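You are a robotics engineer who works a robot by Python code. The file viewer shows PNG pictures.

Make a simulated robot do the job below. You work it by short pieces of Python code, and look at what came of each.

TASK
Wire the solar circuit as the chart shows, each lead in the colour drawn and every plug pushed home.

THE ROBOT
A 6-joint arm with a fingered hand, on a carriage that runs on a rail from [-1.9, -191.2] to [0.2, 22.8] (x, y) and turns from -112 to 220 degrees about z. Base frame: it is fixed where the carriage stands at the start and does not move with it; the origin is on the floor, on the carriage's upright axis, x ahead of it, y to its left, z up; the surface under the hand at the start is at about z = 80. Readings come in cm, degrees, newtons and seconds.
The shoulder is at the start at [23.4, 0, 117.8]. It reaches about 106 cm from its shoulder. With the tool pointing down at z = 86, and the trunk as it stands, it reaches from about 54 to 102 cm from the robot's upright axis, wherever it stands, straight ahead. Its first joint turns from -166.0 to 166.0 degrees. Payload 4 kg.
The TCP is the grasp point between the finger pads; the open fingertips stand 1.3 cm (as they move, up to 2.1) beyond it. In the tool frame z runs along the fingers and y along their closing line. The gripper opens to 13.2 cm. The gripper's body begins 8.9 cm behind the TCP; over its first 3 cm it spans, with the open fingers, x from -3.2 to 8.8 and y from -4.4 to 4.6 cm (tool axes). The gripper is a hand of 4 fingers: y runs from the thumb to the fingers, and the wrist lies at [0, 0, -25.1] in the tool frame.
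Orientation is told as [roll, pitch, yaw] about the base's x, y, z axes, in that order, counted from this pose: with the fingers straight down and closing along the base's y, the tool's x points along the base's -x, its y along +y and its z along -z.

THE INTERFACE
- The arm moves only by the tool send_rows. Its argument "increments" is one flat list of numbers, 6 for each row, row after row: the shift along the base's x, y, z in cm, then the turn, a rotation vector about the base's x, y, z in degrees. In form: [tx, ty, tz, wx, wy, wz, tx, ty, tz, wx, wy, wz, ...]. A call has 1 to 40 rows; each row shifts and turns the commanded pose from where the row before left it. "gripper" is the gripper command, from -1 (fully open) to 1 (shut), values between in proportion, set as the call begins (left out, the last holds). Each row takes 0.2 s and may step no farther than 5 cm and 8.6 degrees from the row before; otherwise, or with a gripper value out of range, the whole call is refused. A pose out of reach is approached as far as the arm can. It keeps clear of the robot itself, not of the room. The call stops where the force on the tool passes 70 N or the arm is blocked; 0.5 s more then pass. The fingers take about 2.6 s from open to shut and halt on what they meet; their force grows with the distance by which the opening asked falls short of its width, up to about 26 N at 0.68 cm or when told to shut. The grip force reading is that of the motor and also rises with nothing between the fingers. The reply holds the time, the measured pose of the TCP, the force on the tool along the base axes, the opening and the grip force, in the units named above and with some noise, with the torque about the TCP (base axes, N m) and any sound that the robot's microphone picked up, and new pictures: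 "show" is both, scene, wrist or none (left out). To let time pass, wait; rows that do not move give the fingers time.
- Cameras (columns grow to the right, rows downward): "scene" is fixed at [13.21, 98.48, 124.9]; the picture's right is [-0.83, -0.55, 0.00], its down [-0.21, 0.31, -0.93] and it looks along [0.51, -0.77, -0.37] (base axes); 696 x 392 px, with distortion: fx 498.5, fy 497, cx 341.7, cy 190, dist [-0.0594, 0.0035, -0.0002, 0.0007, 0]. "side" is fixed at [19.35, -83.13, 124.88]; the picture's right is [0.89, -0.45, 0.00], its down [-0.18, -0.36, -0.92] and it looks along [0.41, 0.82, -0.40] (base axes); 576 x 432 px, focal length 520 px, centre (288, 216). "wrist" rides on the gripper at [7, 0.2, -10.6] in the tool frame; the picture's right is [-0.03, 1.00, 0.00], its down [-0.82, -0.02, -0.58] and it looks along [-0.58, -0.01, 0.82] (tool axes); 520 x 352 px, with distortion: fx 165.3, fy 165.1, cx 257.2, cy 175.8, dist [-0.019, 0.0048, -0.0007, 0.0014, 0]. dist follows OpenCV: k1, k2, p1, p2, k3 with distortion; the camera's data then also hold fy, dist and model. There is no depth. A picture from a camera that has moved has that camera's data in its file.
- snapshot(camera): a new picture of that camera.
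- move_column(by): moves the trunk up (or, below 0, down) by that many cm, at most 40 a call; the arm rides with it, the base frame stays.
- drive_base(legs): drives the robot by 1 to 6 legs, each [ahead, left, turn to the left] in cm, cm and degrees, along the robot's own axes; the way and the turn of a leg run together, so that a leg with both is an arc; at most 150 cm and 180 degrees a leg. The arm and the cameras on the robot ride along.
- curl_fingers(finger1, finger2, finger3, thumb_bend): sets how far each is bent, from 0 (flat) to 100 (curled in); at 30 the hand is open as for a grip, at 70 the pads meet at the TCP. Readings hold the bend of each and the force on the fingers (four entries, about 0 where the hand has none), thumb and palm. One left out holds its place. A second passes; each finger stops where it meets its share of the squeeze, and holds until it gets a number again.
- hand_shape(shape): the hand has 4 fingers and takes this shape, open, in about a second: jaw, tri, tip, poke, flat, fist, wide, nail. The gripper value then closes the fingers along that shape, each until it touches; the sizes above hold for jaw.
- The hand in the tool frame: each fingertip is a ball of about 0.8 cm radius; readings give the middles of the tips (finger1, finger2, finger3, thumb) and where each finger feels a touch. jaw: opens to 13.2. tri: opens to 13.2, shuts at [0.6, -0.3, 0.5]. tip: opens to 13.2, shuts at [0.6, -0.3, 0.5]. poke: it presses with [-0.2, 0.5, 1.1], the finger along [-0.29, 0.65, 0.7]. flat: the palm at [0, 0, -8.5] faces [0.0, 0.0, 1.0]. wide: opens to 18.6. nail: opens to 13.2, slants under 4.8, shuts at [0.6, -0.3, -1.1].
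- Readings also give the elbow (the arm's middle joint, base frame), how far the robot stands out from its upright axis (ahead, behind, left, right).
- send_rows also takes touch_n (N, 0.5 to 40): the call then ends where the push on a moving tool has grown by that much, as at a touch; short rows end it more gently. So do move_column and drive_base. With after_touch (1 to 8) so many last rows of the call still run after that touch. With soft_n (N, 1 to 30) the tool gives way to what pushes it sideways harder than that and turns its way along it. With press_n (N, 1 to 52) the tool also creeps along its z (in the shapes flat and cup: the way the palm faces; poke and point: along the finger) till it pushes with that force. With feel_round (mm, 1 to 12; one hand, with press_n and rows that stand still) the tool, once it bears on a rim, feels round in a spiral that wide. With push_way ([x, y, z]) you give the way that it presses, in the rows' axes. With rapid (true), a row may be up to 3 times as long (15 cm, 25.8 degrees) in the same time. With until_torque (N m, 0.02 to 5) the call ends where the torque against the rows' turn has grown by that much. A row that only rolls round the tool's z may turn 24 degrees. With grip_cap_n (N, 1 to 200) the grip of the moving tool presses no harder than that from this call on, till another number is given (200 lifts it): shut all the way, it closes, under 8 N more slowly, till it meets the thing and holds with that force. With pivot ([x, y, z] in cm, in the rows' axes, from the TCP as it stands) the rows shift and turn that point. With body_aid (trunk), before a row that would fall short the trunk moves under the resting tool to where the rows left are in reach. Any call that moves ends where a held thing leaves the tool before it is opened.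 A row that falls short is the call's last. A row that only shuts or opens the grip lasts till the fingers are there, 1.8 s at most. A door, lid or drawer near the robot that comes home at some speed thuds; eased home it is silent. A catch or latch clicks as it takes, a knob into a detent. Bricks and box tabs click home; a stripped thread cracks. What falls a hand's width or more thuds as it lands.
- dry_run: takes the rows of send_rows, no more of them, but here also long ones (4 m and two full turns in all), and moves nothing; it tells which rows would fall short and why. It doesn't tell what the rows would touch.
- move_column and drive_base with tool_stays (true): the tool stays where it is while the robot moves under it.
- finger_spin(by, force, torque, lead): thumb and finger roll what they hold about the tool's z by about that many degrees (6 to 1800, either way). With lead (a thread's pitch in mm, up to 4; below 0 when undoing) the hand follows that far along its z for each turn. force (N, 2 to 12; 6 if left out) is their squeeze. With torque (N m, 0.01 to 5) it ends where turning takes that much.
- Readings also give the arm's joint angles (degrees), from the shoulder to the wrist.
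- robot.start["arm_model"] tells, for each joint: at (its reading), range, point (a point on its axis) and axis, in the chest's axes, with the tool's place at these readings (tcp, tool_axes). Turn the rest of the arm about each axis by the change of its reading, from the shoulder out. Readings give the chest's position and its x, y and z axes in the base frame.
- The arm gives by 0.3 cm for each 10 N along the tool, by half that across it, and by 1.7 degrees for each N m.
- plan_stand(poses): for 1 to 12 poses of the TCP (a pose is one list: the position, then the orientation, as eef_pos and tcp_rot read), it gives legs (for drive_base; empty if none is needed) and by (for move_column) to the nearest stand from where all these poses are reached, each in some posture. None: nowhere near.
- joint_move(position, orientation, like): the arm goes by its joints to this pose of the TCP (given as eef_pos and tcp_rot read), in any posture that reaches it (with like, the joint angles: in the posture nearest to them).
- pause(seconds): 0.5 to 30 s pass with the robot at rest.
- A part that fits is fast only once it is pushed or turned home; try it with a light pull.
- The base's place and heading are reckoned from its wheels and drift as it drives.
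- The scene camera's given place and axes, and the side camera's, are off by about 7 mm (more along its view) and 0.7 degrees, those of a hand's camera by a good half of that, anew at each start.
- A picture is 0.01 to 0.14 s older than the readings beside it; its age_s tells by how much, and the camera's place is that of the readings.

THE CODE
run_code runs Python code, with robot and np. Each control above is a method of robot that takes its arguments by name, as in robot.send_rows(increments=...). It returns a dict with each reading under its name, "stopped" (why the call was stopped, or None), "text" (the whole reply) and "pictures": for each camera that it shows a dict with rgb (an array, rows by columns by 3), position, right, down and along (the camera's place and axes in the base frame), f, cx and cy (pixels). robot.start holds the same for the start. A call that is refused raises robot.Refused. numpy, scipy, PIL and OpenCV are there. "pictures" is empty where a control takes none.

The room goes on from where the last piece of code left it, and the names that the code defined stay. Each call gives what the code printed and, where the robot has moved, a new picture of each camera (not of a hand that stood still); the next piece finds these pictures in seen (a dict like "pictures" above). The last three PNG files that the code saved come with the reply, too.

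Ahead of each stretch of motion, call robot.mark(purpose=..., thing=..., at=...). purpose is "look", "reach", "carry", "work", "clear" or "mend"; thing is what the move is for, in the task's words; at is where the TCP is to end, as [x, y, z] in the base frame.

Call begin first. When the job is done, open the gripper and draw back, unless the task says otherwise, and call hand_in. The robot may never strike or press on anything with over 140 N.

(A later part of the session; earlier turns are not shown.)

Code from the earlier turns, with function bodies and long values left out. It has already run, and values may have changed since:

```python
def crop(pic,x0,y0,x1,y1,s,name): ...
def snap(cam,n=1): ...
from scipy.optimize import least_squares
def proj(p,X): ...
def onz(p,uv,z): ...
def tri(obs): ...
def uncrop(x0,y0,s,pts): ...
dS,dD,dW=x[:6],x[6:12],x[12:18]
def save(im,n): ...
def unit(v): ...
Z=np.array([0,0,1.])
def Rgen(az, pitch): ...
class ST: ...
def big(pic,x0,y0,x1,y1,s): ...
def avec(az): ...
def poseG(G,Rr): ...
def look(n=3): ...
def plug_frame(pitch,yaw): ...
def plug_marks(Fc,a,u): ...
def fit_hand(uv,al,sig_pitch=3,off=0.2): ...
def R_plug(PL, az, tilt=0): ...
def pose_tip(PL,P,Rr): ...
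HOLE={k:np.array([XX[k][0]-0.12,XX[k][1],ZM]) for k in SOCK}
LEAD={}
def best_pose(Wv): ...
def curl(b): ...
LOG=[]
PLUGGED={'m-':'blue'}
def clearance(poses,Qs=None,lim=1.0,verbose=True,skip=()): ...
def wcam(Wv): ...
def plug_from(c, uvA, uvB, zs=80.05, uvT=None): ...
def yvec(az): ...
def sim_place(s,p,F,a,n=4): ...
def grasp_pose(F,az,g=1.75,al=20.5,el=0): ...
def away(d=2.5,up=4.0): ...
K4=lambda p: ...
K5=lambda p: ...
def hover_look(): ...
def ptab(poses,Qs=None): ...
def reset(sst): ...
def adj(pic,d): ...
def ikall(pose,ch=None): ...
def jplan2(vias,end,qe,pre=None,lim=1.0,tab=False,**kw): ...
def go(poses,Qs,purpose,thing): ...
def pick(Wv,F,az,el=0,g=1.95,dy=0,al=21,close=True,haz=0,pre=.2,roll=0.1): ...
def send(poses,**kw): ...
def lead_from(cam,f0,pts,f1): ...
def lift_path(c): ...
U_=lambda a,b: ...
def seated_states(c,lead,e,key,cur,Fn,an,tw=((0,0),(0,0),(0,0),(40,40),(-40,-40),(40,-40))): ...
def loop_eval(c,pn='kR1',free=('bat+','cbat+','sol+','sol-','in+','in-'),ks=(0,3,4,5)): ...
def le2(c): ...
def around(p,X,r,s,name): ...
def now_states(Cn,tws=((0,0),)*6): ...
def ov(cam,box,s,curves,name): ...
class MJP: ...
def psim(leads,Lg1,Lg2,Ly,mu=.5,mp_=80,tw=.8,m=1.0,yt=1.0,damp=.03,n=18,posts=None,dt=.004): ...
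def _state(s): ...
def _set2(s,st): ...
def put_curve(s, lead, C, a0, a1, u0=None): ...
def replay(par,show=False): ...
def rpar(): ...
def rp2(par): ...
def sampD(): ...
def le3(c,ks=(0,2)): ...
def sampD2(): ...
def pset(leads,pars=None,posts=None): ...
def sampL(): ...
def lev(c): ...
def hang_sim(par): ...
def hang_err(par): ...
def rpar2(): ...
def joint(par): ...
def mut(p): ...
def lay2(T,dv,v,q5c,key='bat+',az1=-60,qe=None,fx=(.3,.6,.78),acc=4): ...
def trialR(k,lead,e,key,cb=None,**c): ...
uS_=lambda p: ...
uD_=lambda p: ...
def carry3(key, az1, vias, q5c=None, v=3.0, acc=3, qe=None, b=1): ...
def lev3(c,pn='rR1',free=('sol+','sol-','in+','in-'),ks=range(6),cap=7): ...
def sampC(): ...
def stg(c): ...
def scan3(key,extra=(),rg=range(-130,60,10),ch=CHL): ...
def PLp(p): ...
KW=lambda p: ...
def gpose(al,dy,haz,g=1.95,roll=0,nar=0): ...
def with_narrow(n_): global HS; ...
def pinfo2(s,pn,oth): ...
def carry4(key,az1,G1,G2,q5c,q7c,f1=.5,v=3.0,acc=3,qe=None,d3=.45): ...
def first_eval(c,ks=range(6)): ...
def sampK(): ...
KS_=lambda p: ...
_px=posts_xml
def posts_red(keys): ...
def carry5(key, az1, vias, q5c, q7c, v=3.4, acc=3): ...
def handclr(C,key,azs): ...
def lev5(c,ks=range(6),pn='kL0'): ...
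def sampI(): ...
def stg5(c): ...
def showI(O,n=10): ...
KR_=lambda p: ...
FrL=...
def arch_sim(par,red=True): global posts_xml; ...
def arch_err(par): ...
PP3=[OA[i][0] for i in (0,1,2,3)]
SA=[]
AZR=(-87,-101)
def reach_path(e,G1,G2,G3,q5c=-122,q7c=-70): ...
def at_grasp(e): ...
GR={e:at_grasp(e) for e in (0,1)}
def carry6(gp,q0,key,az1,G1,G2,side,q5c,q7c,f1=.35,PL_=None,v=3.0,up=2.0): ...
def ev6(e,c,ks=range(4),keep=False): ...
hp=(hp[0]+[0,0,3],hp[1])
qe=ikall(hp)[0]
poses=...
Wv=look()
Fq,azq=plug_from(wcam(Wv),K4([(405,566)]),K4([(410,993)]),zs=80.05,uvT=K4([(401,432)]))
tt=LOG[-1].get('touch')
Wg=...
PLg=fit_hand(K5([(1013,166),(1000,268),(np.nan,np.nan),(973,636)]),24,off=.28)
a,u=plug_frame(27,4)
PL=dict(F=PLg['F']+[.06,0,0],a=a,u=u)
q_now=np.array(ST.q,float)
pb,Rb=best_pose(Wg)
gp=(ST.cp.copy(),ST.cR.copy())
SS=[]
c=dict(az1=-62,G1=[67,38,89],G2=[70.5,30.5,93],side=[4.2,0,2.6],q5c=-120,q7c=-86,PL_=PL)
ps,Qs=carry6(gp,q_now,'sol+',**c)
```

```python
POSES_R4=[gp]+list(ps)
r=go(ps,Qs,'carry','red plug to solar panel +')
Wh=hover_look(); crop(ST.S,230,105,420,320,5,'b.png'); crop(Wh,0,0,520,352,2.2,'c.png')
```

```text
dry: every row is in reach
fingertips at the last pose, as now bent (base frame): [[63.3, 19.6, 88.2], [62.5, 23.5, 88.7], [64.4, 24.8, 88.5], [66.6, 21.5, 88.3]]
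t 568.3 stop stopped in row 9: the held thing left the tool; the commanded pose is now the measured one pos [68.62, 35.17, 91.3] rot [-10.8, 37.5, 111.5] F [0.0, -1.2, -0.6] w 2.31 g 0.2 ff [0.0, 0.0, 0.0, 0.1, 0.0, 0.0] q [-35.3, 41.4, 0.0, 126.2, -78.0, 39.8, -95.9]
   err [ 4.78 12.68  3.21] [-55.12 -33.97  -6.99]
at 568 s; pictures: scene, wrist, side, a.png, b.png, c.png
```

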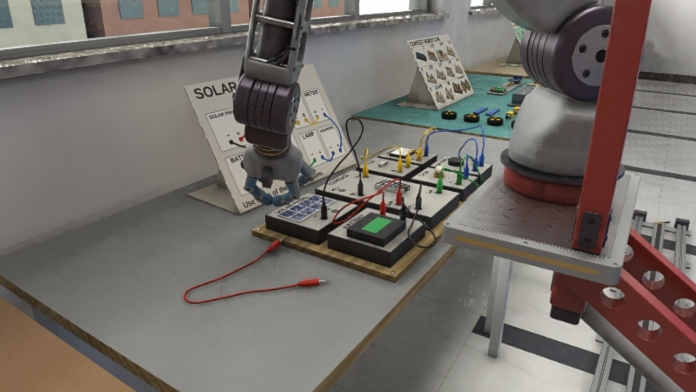

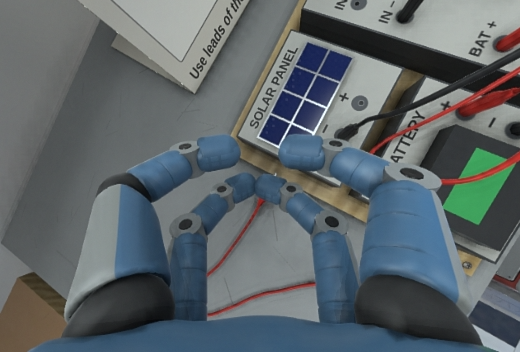

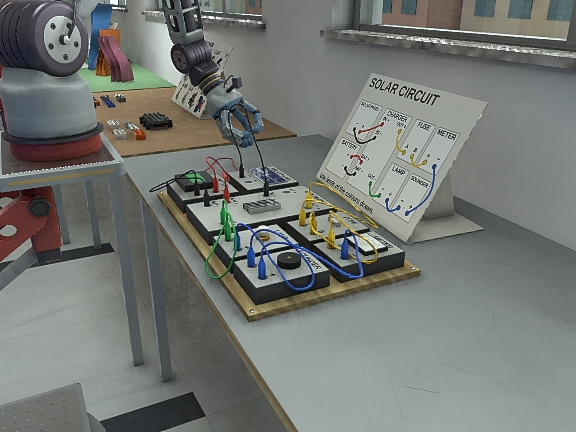

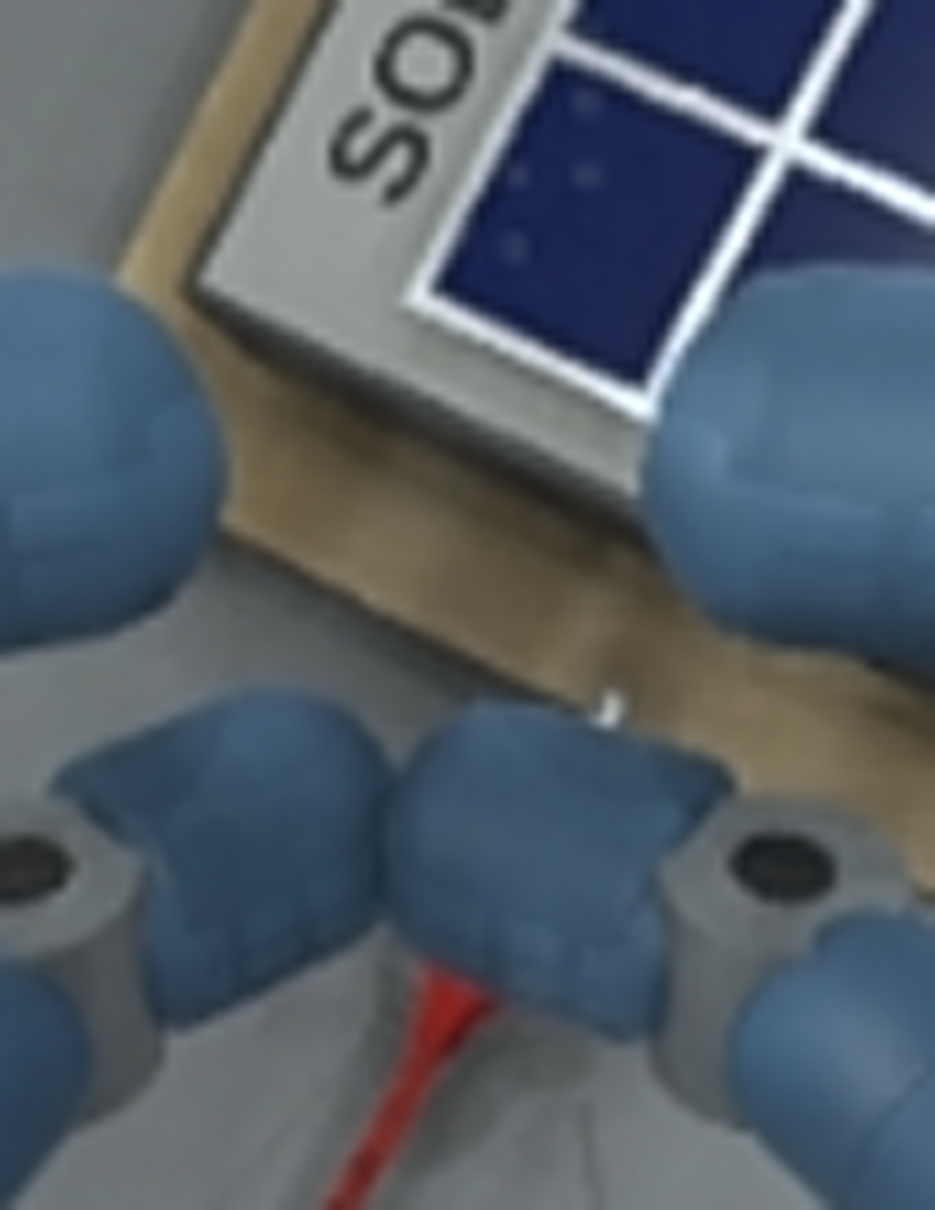

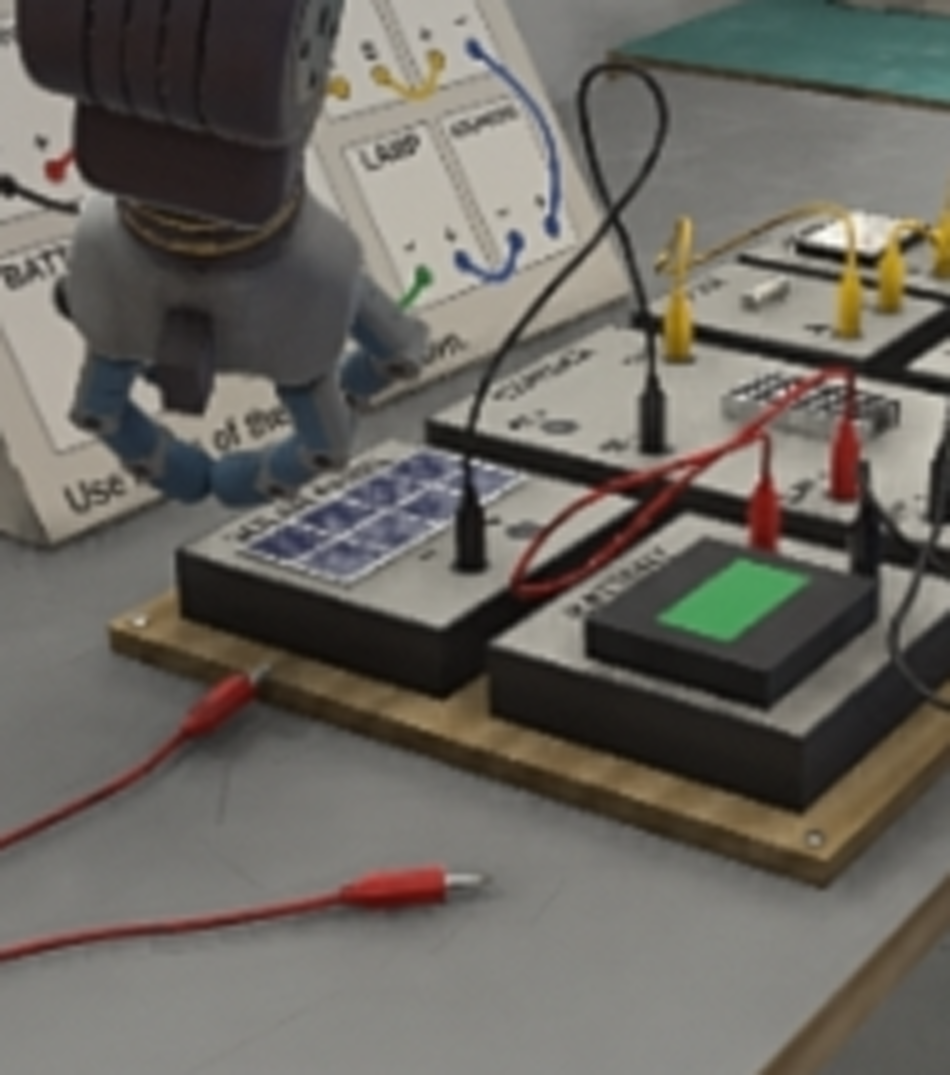

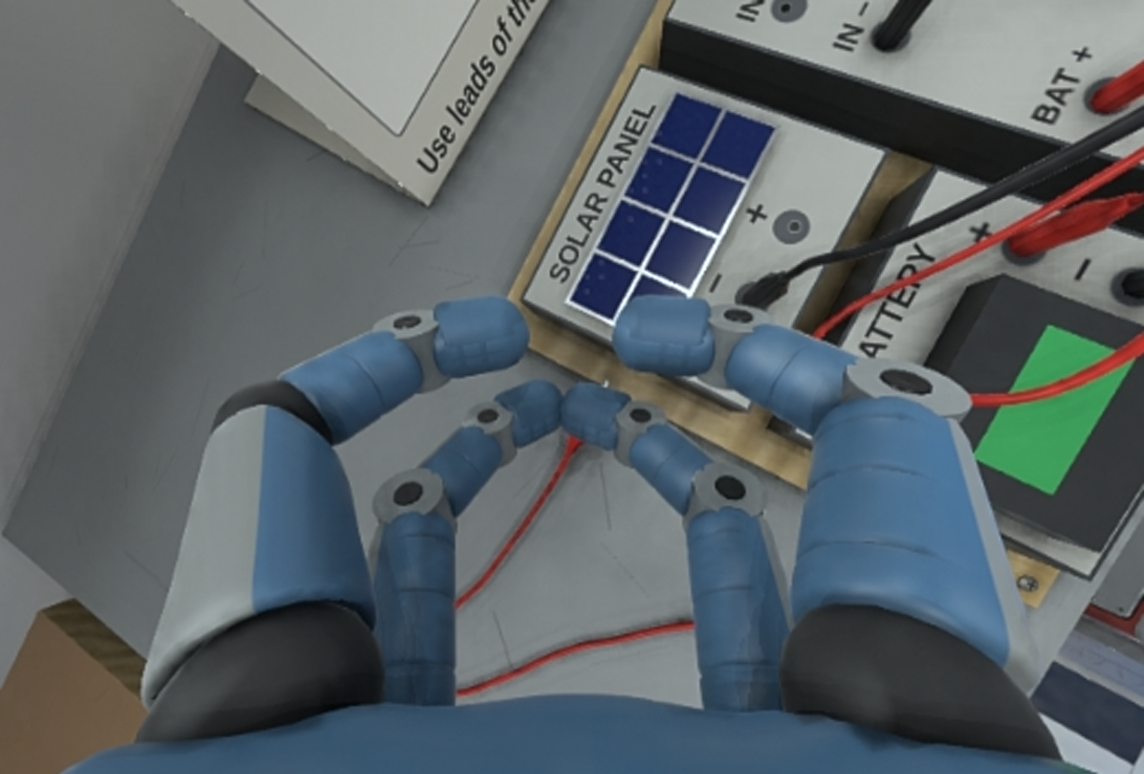

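```python
print([l.get('heard') for l in LOG[-3:]])
robot.mark(purpose='mend',thing='red lead plug that slipped out',at=[68,38.5,82.7])
curl(64.3); Wv=look(); ST.cp,ST.cR=best_pose(Wv); S_=adj(snap('scene',3),dS)
crop(Wv,235,150,305,230,13,'a.png'); crop(S_,175,225,335,315,7.5,'b.png')
```

```text
[None, None, None]
curl 64.3 bend [70.0, 64.0, 64.0, 51.0] ff [0.0, 0.0, 0.0, 0.0, 0.0, 0.1] F [0.0, -0.1, -0.18] [[1.79, 1.7, -1.34], [-1.82, 1.79, 0.52], [-1.72, -1.83, 0.5], [1.87, -2.0, -1.12]] None None
at 569 s; pictures: scene, wrist, side, a.png, b.png
```

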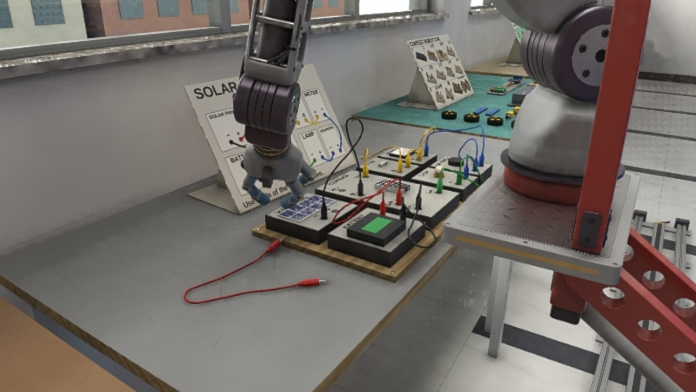

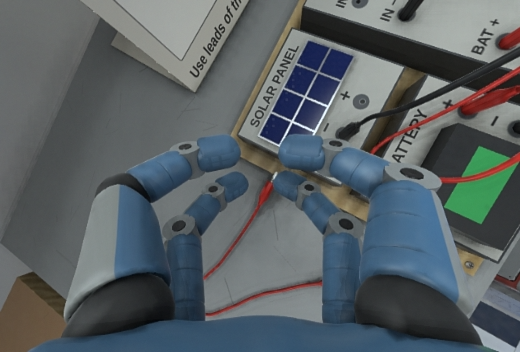

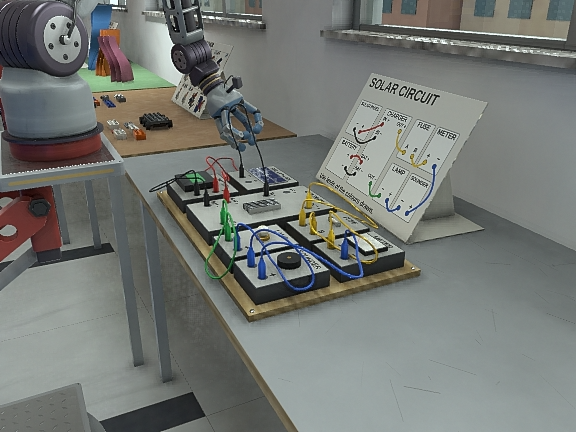

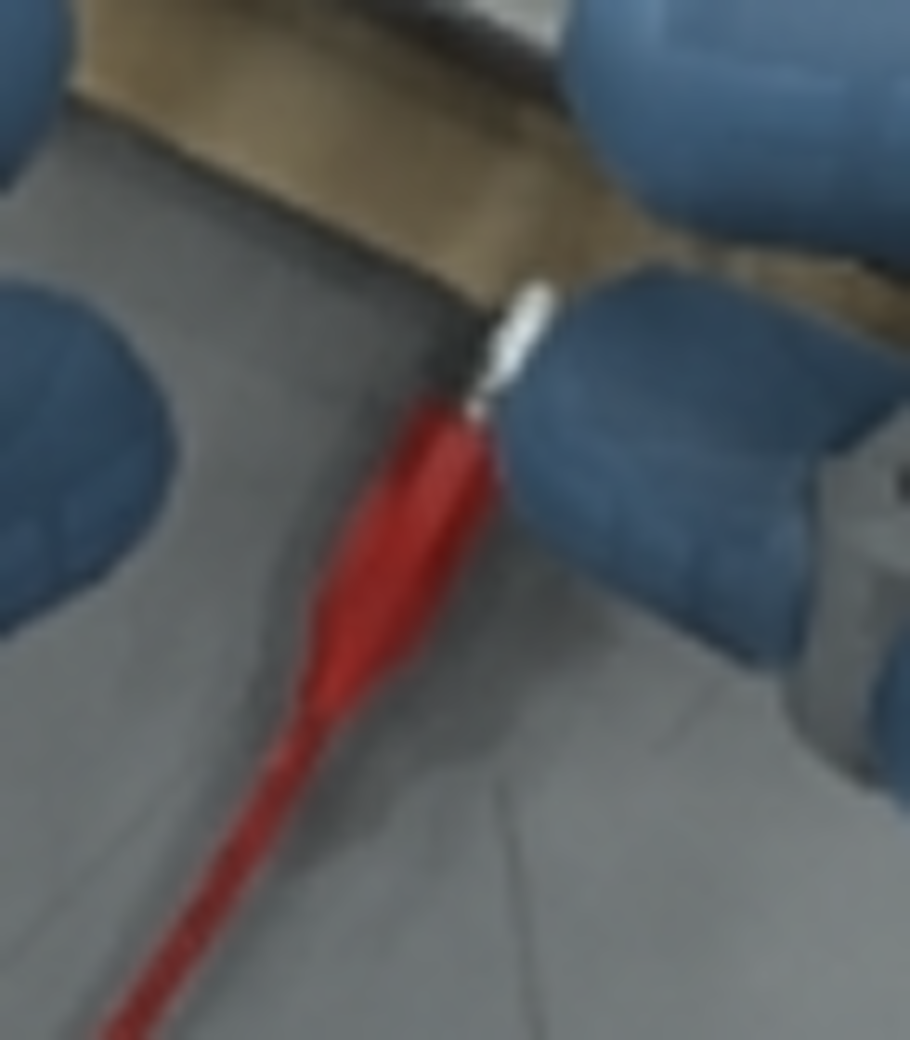

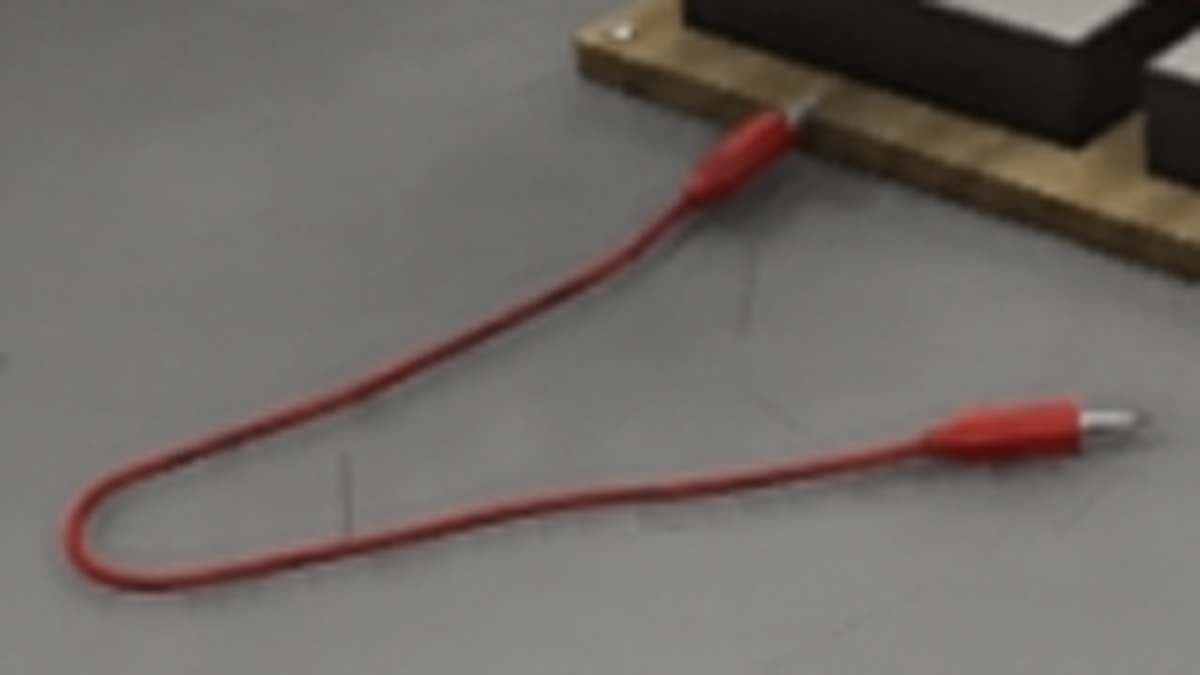

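```python
cw=wcam(Wv); wu=np.array(uncrop(235,150,13,[(545,285),(465,425),(322,718)])); su=np.array(uncrop(175,225,7.5,[(822,90),(783,128),(692,197)]))
for a_,b_ in zip(wu,su): print(tri([(cw,a_),(S_,b_)]))
def geoP(x):
    a=avec(x[2])*np.cos(np.radians(x[3]))+Z*np.sin(np.radians(x[3])); Sh=np.array([x[0],x[1],80.05+.56*np.cos(np.radians(x[3]))]); F=Sh+2.4*a; return F,a
def resP(x):
    F,a=geoP(x); P=np.array([F+1.6*a,F,F-3.4*a]); return np.r_[((proj(cw,P)-wu)/.4).ravel(),((proj(S_,P+np.r_[x[4:],0])-su)/.5).ravel(),(x[4:]-[-.1,-.4])/.15]
s_=least_squares(resP,[68,39,-90,10,0,0]); Fq,aq=geoP(s_.x); azq,elq=s_.x[2:4]; print(s_.x,Fq,s_.fun.round(1))
print('rim edge',onz(cw,uncrop(235,150,13,[(70,90),(485,308)]),81.15))
for al in (20,22):
    G=Fq-1.95*aq; G[2]=80.85; gp=poseG(G,Rgen(azq,al)); print(al,ikall(gp)[0].round(0)); clearance([gp],[None,ikall(gp)[0]],lim=3)
KR_=lambda p:np.array(uncrop(175,225,7.5,p))
LEAD['rL'],FrL=lead_from(S_,KR_([(783,140)])[0],KR_([(692,200),(625,255),(500,325),(360,392),(220,443),(110,485),(72,535),(100,577),(180,582),(340,550),(520,508),(700,485),(830,462),(922,443)]),KR_([(1080,426)])[0])
```

```text
(array([68.06, 34.6 , 81.71]), [array([ 1.31, -0.29]), array([-0.9 ,  0.02])])
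(array([68.12, 36.15, 81.32]), [array([ 1.63, -0.33]), array([-1.16, -0.03])])
(array([68.13, 39.53, 80.95]), [array([ 1.18, -0.21]), array([-0.88, -0.1 ])])
[ 68.31  38.66 -90.95   9.99   0.06  -0.67] [68.27 36.3  81.02] [-0.8  0.4  0.7  0.4  0.1 -1.5 -0.1  1.1 -0.3  0.   0.4  1.6  1.1 -1.8]
rim edge [[73.54 35.07 81.15]
 [68.66 35.16 81.15]]
20 [ -41.   75.   83.  -44.   85. -106.]
close: [(('dist', 'table'), (-0.03, 0)), (('tip', 'table'), (0.05, 0)), (('mid', 'table'), (0.6, 0)), (('prox', 'table'), (1.49, 0)), (('pod', 'table'), (1.5, 0)), (('tip', 'box0'), (1.95, 0)), (('dist', 'box0'), (1.98, 0))]
22 [ -41.   74.   84.  -44.   83. -106.]
close: [(('dist', 'table'), (-0.03, 0)), (('tip', 'table'), (0.05, 0)), (('mid', 'table'), (0.66, 0)), (('prox', 'table'), (1.65, 0)), (('pod', 'table'), (1.91, 0)), (('tip', 'box0'), (1.95, 0)), (('dist', 'box0'), (1.98, 0))]
[[68.43, 35.51, 80.6], [54.44, 42.32, 80.6]] [ -90. -139.] 37.774141691753435
at 569 s; pictures: none, as the robot has not moved
```

```python
G=Fq-1.95*aq; G[2]=80.85; hp=poseG(G+[0,0,2.6],Rgen(azq,20)); qe=ikall(hp)[0]
poses,Qs=jplan2([],hp,qe,up=2.0,v=3.0,w=8.0,acc=3,lim=2.0)
r=go(poses,Qs,'mend','red lead plug that slipped out')
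Wv=look(); crop(Wv,225,135,305,225,12,'a.png')
```

```text
rows 9 margin [121.  46.  21.  86.  29.  65.] q6 nearest 0: 39.8 end [ -41.   72.   86.  -44.   86. -107.]
close: []
soft [5, 5, 6, 7, 8, 8, 9, 9, 10]
dry: every row is in reach
fingertips at the last pose, as now bent (base frame): [[66.5, 38.7, 87.4], [66.5, 38.2, 83.4], [70.1, 38.1, 83.4], [70.3, 38.4, 87.4]]
t 571.5 stop None pos [68.31, 37.97, 85.25] rot [-0.6, 69.9, 88.4] F [-0.2, -0.1, -0.5] w 2.3 g 0.1 ff [0.1, 0.0, 0.1, 0.0, 0.0, 0.0] q [-40.7, 71.7, 0.0, 85.8, -44.4, 85.5, -106.3]
   err [ 0.01 -0.1  -0.06] [ 0.1  -0.21 -0.09]
at 572 s; pictures: scene, wrist, side, a.png
```

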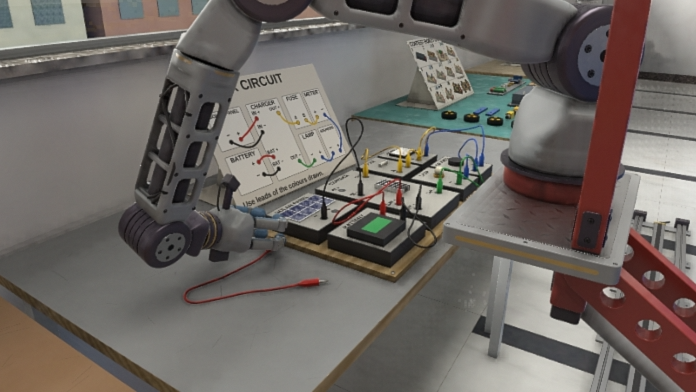

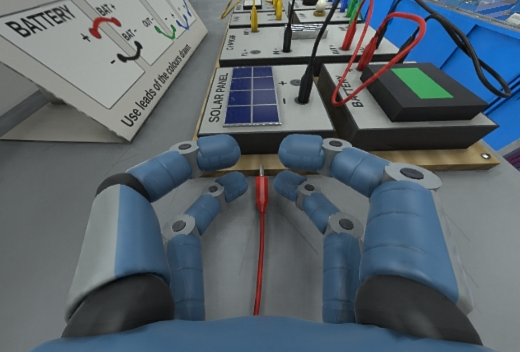

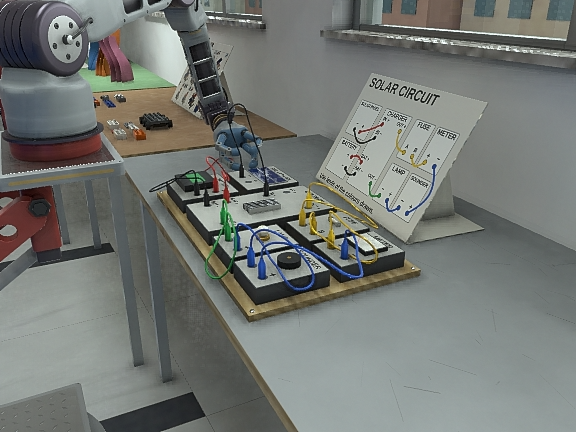

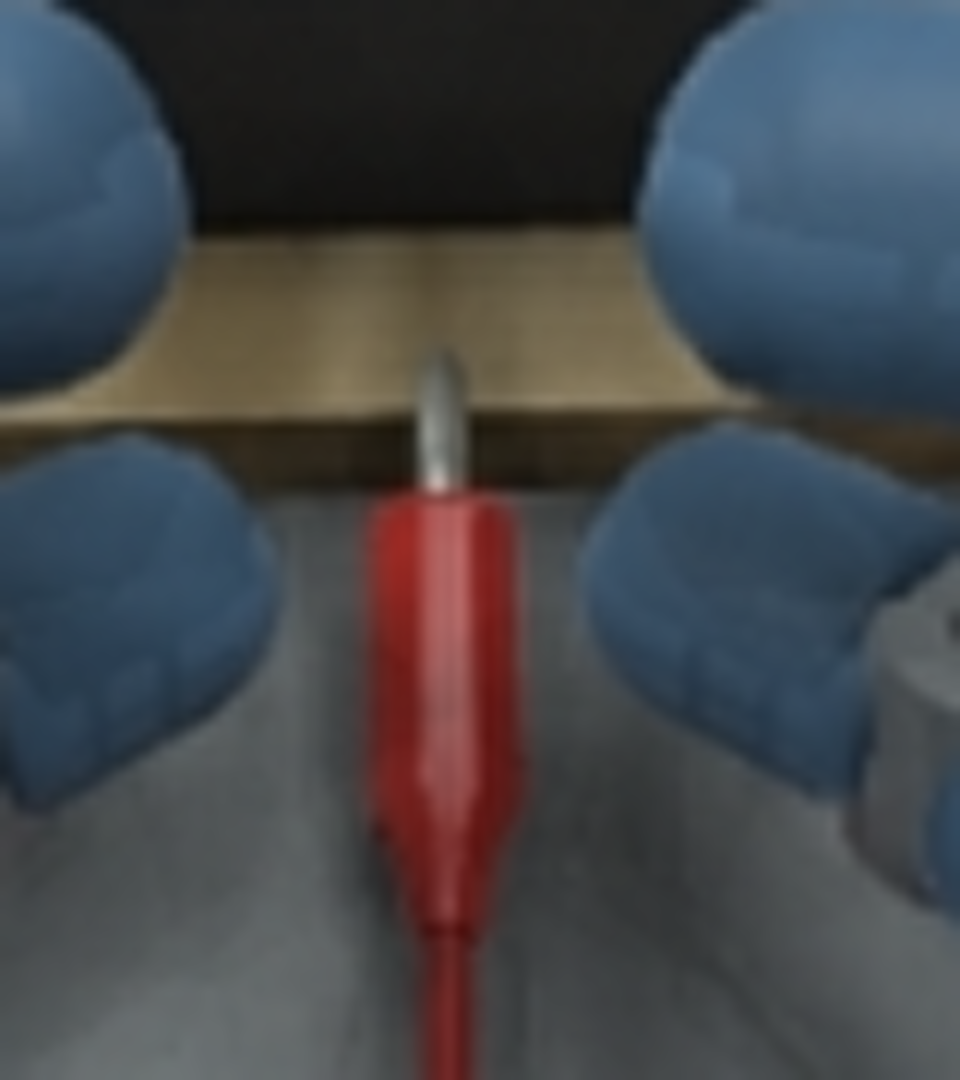

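```python
cw=wcam(Wv); wu=np.array(K4([(440,347),(443,492),(447,932)]))
def resQ(x):
    F,a=geoP([x[0],x[1],x[2],11]); u=unit(Z-a*a[2]); return (proj(cw,plug_marks(F,a,u)[[0,1,3]])-wu).ravel()
s_=least_squares(resQ,[68.3,38.6,-91]); Fq,aq=geoP([*s_.x,11]); azq=s_.x[2]; print(Fq,azq,s_.fun.round(2))
Wg=pick(Wv,np.r_[Fq[:2],80.6],azq,al=20,g=1.98,dy=0.05,roll=-0.45,close=False,pre=0.03); print(LOG[-1]['finger forces'])
```

```text
[68.2  36.02 81.06] -91.56534315400854 [ 0.05 -0.14 -0.07  0.19  0.02 -0.06]
close: [(('dist', 'table'), (-0.0, 0)), (('tip', 'table'), (0.08, 0))]
t 575.0 stop stopped in row 12: the held thing left the tool; the commanded pose is now the measured one pos [68.25, 37.88, 82.62] rot [0.5, 70.1, 88.9] F [-0.3, 0.0, 0.6] w 2.31 g 0.6 ff [0.0, 0.1, 0.7, 0.0, 0.1, 0.0] q [-40.5, 75.1, 0.0, 83.0, -44.2, 85.4, -106.3]
   err [-0.01 -0.01  0.39] [ 0.01 -0.46 -0.07]
G [68.25 38.02 80.76] mean None [None, None, [-2.31, -1.79, 1.1], None]
NOT CLOSED
[0.0, 0.1, 0.7, 0.0, 0.1, 0.0]
at 575 s; pictures: scene, wrist, side, a.png
```

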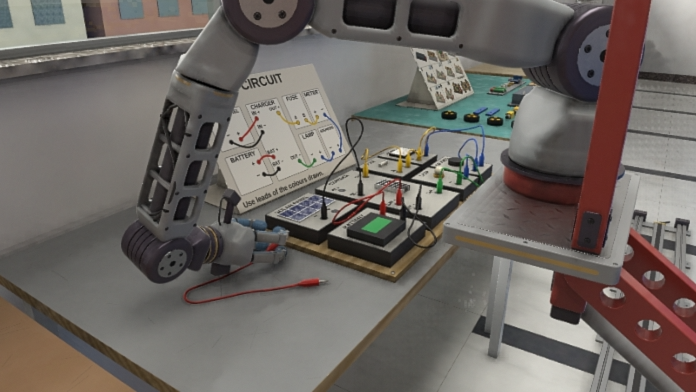

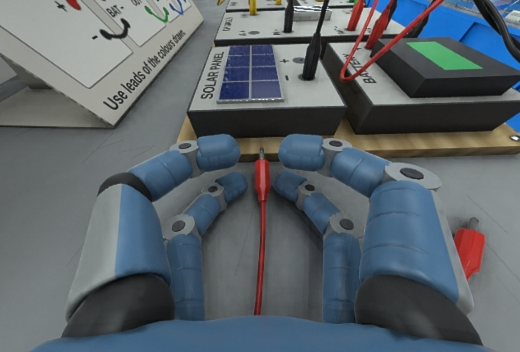

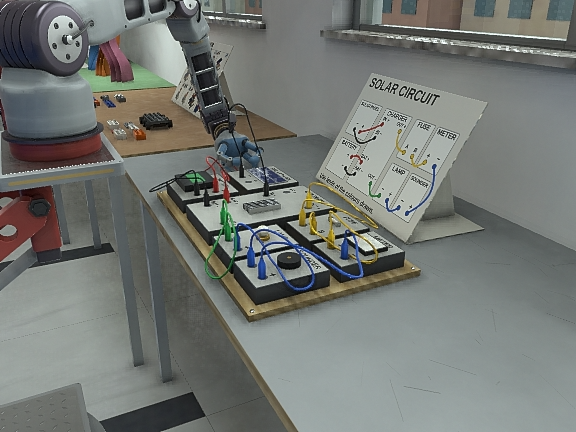

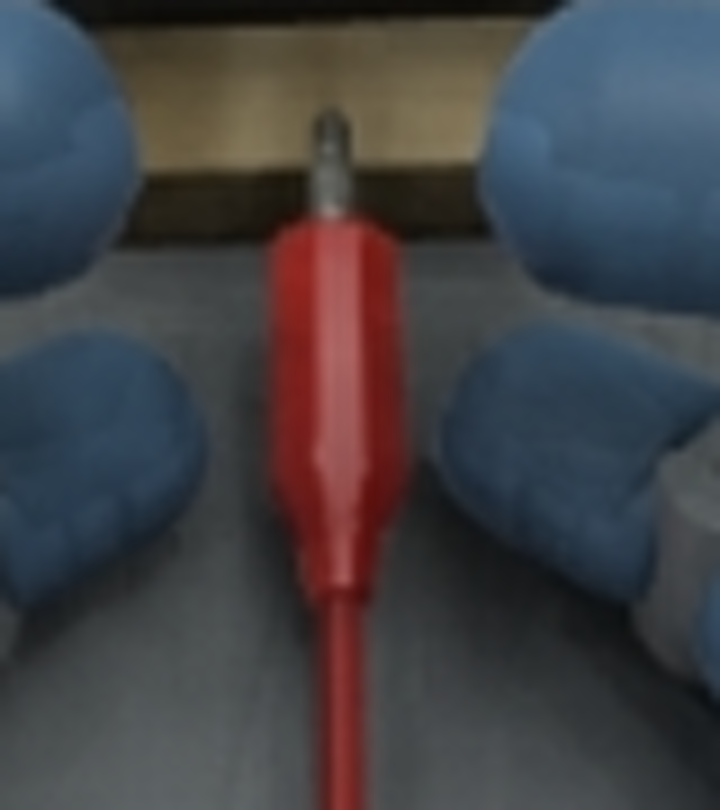

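```python
cw=wcam(Wg); wu=np.array(uncrop(225,135,9,[(331,108),(335,218),(342,598)]))
s_=least_squares(resQ,[68.3,38.6,-91]); Fq,aq=geoP([*s_.x,11]); pb,Rb=best_pose(Wg); Gc=pb+Rb@np.array([-1.8,0,.33]); print(Fq,s_.fun.round(2),Gc,'g',(Fq-Gc)@aq,'lat',(Fq-Gc)@yvec(azq),'up',(Gc-Fq)@unit(Z-aq*aq[2]))
```

```text
[68.12 35.99 81.06] [ 0.04 -0.28 -0.05  0.5   0.02 -0.2 ] [68.24 38.17 80.83] g 2.1877236192868996 lat 0.06149560865318827 up 0.19273896668439805
at 575 s; pictures: none, as the robot has not moved
```

```python
pz_=(ST.cp+.25*avec(azq)+.08*yvec(azq)+[0,0,-.03],ST.cR); r=send([pz_,pz_]); print(r.get('touch'),r['finger forces'])
Wa=look(2)
if max(r['finger forces'][1:3])<3.8:
    curl(75); Wg=look(2); save(np.hstack([big(w,225,135,305,225,9) for w in (Wa,Wg)]),'a.png')
```

```text
t 576.0 stop None pos [68.23, 37.55, 82.61] rot [0.5, 70.1, 88.9] F [0.8, -0.2, 0.3] w 2.28 g 0.5 ff [0.1, 0.6, 0.1, 0.0, 0.0, 0.0] q [-40.3, 74.9, 0.0, 83.5, -44.4, 85.2, -106.1]
   err [ 0.09 -0.07  0.11] [ 0.01 -0.46 -0.07]
[None, [-2.38, 1.73, 1.2], None, None] [0.1, 0.6, 0.1, 0.0, 0.0, 0.0]
curl 75 bend [70.0, 69.0, 69.0, 52.0] ff [0.0, 8.4, 8.2, 0.0, 0.0, 0.0] F [0.02, 0.14, 0.1] [[1.79, 1.7, -1.34], [-1.83, 1.13, 0.31], [-1.78, -1.08, 0.32], [1.87, -2.0, -1.12]] [None, [-1.84, 0.6, 0.31], [-1.76, -0.57, 0.27], None] None
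at 577 s; pictures: scene, wrist, side, a.png
```

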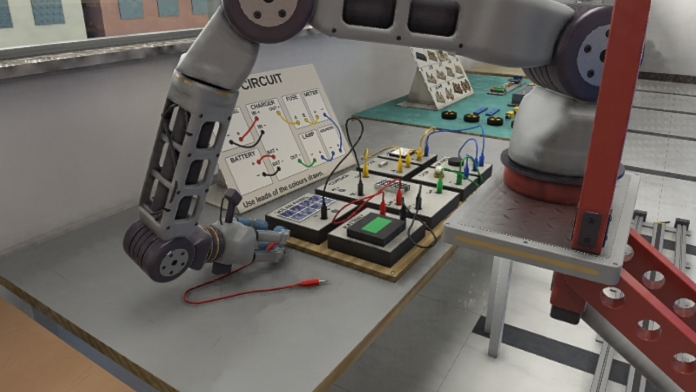

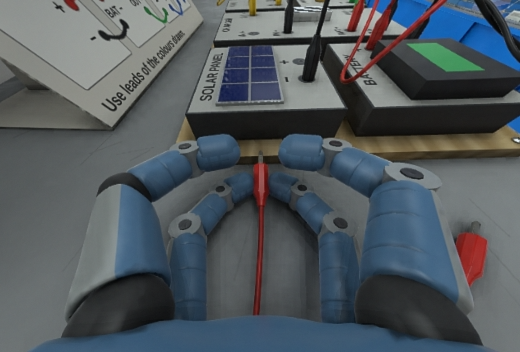

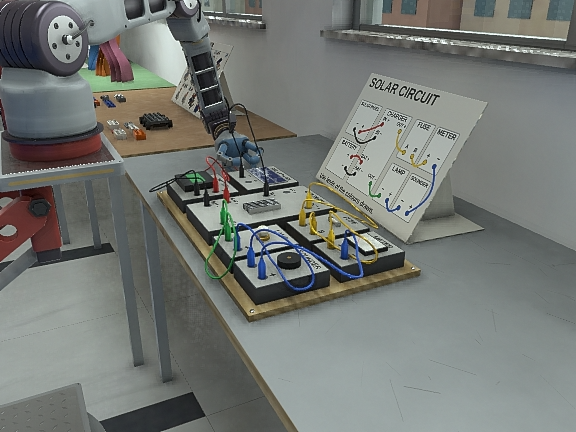

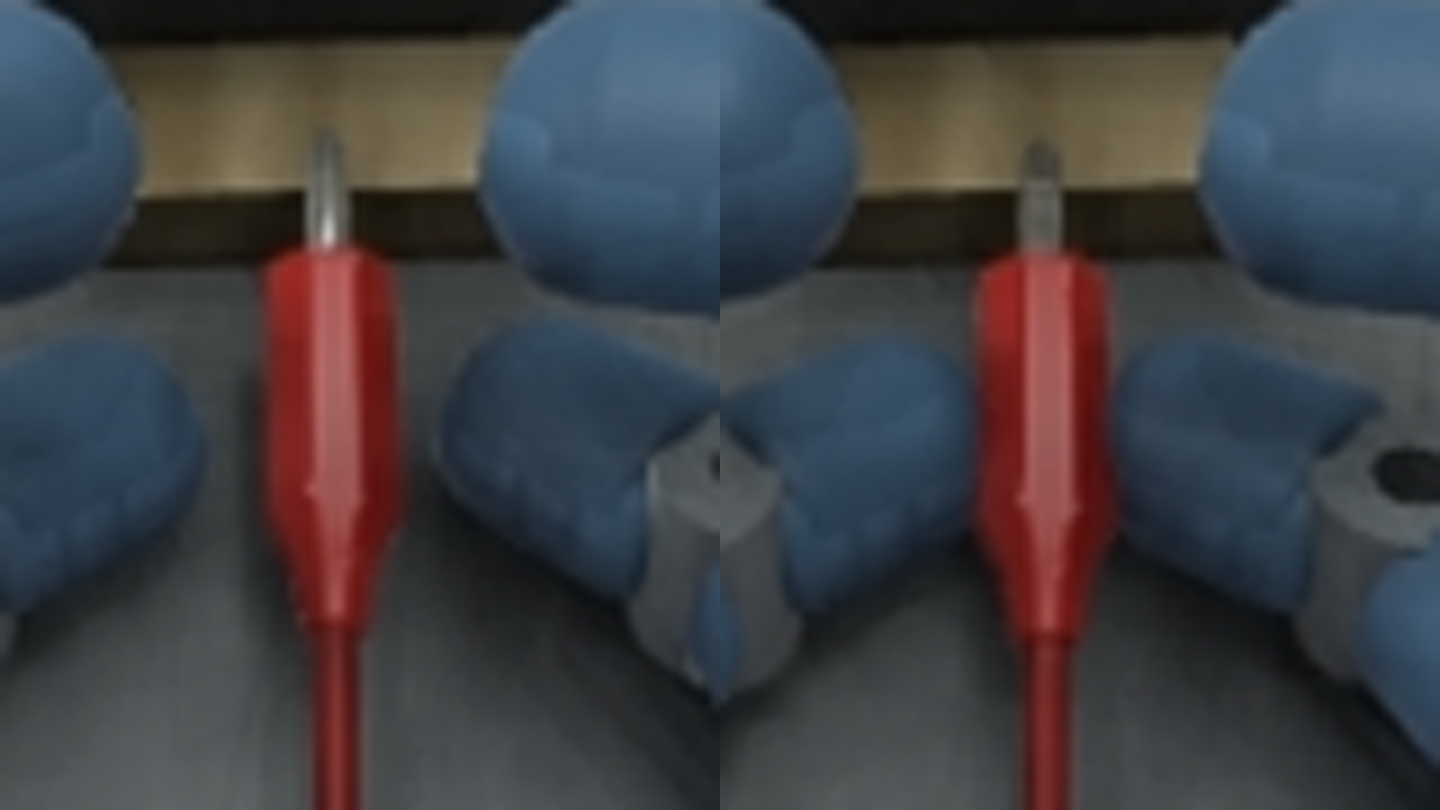

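```python
PLg=fit_hand(K5([(1042,138),(1043,252),(1050,505),(1049,638)]),29,off=.12)
a,u=plug_frame(31,0); PL=dict(F=PLg['F']+[.04,0,0],a=a,u=u); PL['tip']=PL['F']+1.6*a
q_now=np.array(ST.q,float); pb,Rb=best_pose(Wg); gp=(ST.cp.copy(),ST.cR.copy()); SS=[]
Lr=LEAD['rL']; LEAD['rL']=(Lr[0]+[0,1.6],Lr[1],Lr[2])
for k,par in enumerate(PP3):
    st1=SA[k][1]; posts_xml=posts_red; s=psim(['kL','rL'],**par,posts=[x for x in PLUGGED if x not in('sol-','in-')]); posts_xml=_px
    st=s.state(); nq=len(st[0])//2; nv=len(st[1])//2
    st[0][:nq]=st1[0][:nq]; st[1][:nv]=0; st[5][:len(st[5])//2]=st1[5][:len(st[5])//2]; s.set(st); s.hold('kL0'); s.hold('kL1')
    s.hold('rL0'); s.hold('rL1'); sim_place(s,'rL1',FrL[1]+[0,.4,0],avec(-139),n=2); sim_place(s,'rL0',pb+Rb@PLg['F'],Rb@PLg['a'],n=2); s.hold('rL1',False); s.wait(.3); SS.append((s,s.state()))
GR[0]=(gp,q_now,SS); LEAD['rL']=Lr
c=dict(az1=-62,G1=[69,37.3,88.5],G2=[70.3,30.5,93],side=[4.2,0,2.6],q5c=-126,q7c=-78,PL_=PL,f1=.25)
out,ps,Qs=ev6(0,c)
for o in out: print('    ',o[:4])
clearance(ps[1:],Qs[1:],2.5); ptab(ps,Qs); print([(p+R@PL['tip'])[1:].round(1).tolist() for p,R in ps])
pose=pose_tip(PL,HOLE['sol+']-[0,0,1.3],R_plug(PL,-62)); clearance([pose],lim=2);
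```

```text
F [-0.99 -0.04  1.99] pitch 30.1 yaw 0.1 g 1.78 tip [-0.19 -0.04  3.37] res [-0.13 -0.64  0.35  1.2  -0.71  0.6   0.44 -1.03 -0.47  0.36]
     (3.7, [56.0, 19.0, 101.0], [61.0, 21.0, 103.0], {'F': [53.3, 43.2, 80.5], 'az': -179, 'el': 0, 'wd': 62.5, 'soft': [2.5, 10.1], 'clr': 2.97})
     (3.7, [56.0, 19.0, 101.0], [62.0, 21.0, 103.0], {'F': [53.2, 43.5, 80.5], 'az': 177, 'el': 0, 'wd': 62.0, 'soft': [1.9, 10.1], 'clr': 2.9})
     (3.6, [55.0, 19.0, 101.0], [55.0, 20.0, 101.0], {'F': [53.6, 43.6, 80.6], 'az': 176, 'el': 0, 'wd': 62.2, 'soft': [3.3, 10.0], 'clr': 2.92})
     (3.7, [56.0, 19.0, 101.0], [60.0, 20.0, 103.0], {'F': [53.3, 43.4, 80.5], 'az': -180, 'el': 0, 'wd': 62.5, 'soft': [1.5, 10.3], 'clr': 3})
close: [(('tip', 'plug sol-'), (2.07, 18)), (('dist', 'plug sol-'), (2.11, 18)), (('tip', 'box0'), (2.27, 0)), (('dist', 'box0'), (2.29, 0))]
0 [68.38 37.57 81.89] [-91.  20.] roll 0 [ -41.   73.   85.  -45.   84. -106.]
1 [68.58 37.58 83.42] [-88.  23.] roll -0 [ -41.   70.   90.  -47.   81. -106.]
2 [68.84 37.48 84.64] [-83.  27.] roll -2 [ -41.   65.   97.  -51.   74. -104.]
3 [68.95 37.42 85.76] [-78.  32.] roll -3 [ -41.   59.  103.  -55.   67. -103.]
4 [69.27 37.29 86.94] [-75.  38.] roll -5 [ -40.   54.  110.  -59.   59. -101.]
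5 [69.43 37.04 88.14] [-71.  44.] roll -7 [-38.  49. 116. -65.  51. -99.]
6 [69.71 36.12 89.22] [-67.  50.] roll -9 [-35.  44. 122. -74.  43. -96.]
7 [69.96 34.84 90.13] [-62.  55.] roll -12 [-31.  40. 128. -86.  35. -92.]
8 [70.17 33.51 91.04] [-59.  61.] roll -14 [-26.  36. 132. -98.  27. -87.]
9 [70.36 32.22 91.93] [-56.  67.] roll -15 [ -20.   33.  134. -110.   20.  -83.]
10 [70.35 30.86 92.58] [-55.  72.] roll -16 [ -14.   31.  134. -121.   12.  -79.]
11 [69.95 29.59 92.51] [-57.  79.] roll -16 [  -9.   31.  133. -125.    4.  -78.]
12 [69.46 28.51 92.36] [-61.  86.] roll -15 [  -4.   31.  132. -127.   -4.  -78.]
13 [69.09 27.67 92.24] [-63.  93.] roll -14 [   0.   32.  130. -129.  -12.  -78.]
14 [68.9  27.05 91.82] [-64. 100.] roll -12 [   4.   34.  127. -132.  -19.  -76.]
15 [68.51 26.21 91.38] [-64. 106.] roll -10 [   7.   37.  123. -137.  -27.  -75.]
16 [67.53 25.13 91.05] [-64. 112.] roll -7 [  10.   39.  120. -141.  -35.  -73.]
17 [65.13 24.58 90.48] [-63. 118.] roll -3 [  12.   42.  118. -145.  -42.  -71.]
18 [63.71 24.51 89.35] [-62. 120.] roll -1 [  13.   44.  118. -146.  -44.  -71.]
19 [63.33 24.5  88.49] [-62. 121.] roll 0 [  13.   46.  118. -146.  -44.  -72.]
[[34.3, 82.5], [34.3, 83.9], [34.2, 84.8], [34.2, 85.6], [34.1, 86.5], [34.0, 87.3], [33.3, 88.1], [32.3, 88.8], [31.3, 89.4], [30.3, 90.0], [29.2, 90.4], [28.2, 90.1], [27.3, 89.7], [26.7, 89.4], [26.3, 88.8], [25.7, 88.2], [24.9, 87.8], [24.5, 87.2], [24.5, 86.0], [24.6, 85.2]]
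close: [(('idle', 'box1'), (0.73, 0)), (('tip', 'box1'), (1.29, 0)), (('dist', 'box1'), (1.31, 0)), (('dist', 'plug sol-'), (1.84, 0)), (('tip', 'plug sol-'), (1.86, 0)), (('idle', 'plug in-'), (1.91, 0))]
at 577 s; pictures: none, as the robot has not moved
```

```python
POSES_R4=[gp]+list(ps)
r=go(ps,Qs,'carry','red plug to solar panel +')
Wh=hover_look(); crop(ST.S,230,105,420,320,5,'b.png'); crop(Wh,0,0,520,352,2.2,'c.png')
```

```text
dry: every row is in reach
fingertips at the last pose, as now bent (base frame): [[63.7, 20.1, 88.3], [62.5, 23.9, 88.8], [64.5, 24.9, 88.8], [67.0, 21.9, 88.2]]
t 580.4 stop stopped in row 16: the held thing left the tool; the commanded pose is now the measured one pos [70.24, 26.02, 92.72] rot [-14.4, -2.7, 117.5] F [1.5, -0.2, 0.0] w 2.3 g 0.0 ff [0.0, 0.0, 0.0, 0.0, 0.1, 0.0] q [0.6, 31.8, 0.0, 129.9, -126.3, -11.2, -79.7]
   err [6.06 3.11 4.73] [-18.43 -25.43  -4.7 ]
at 581 s; pictures: scene, wrist, side, a.png, b.png, c.png
```

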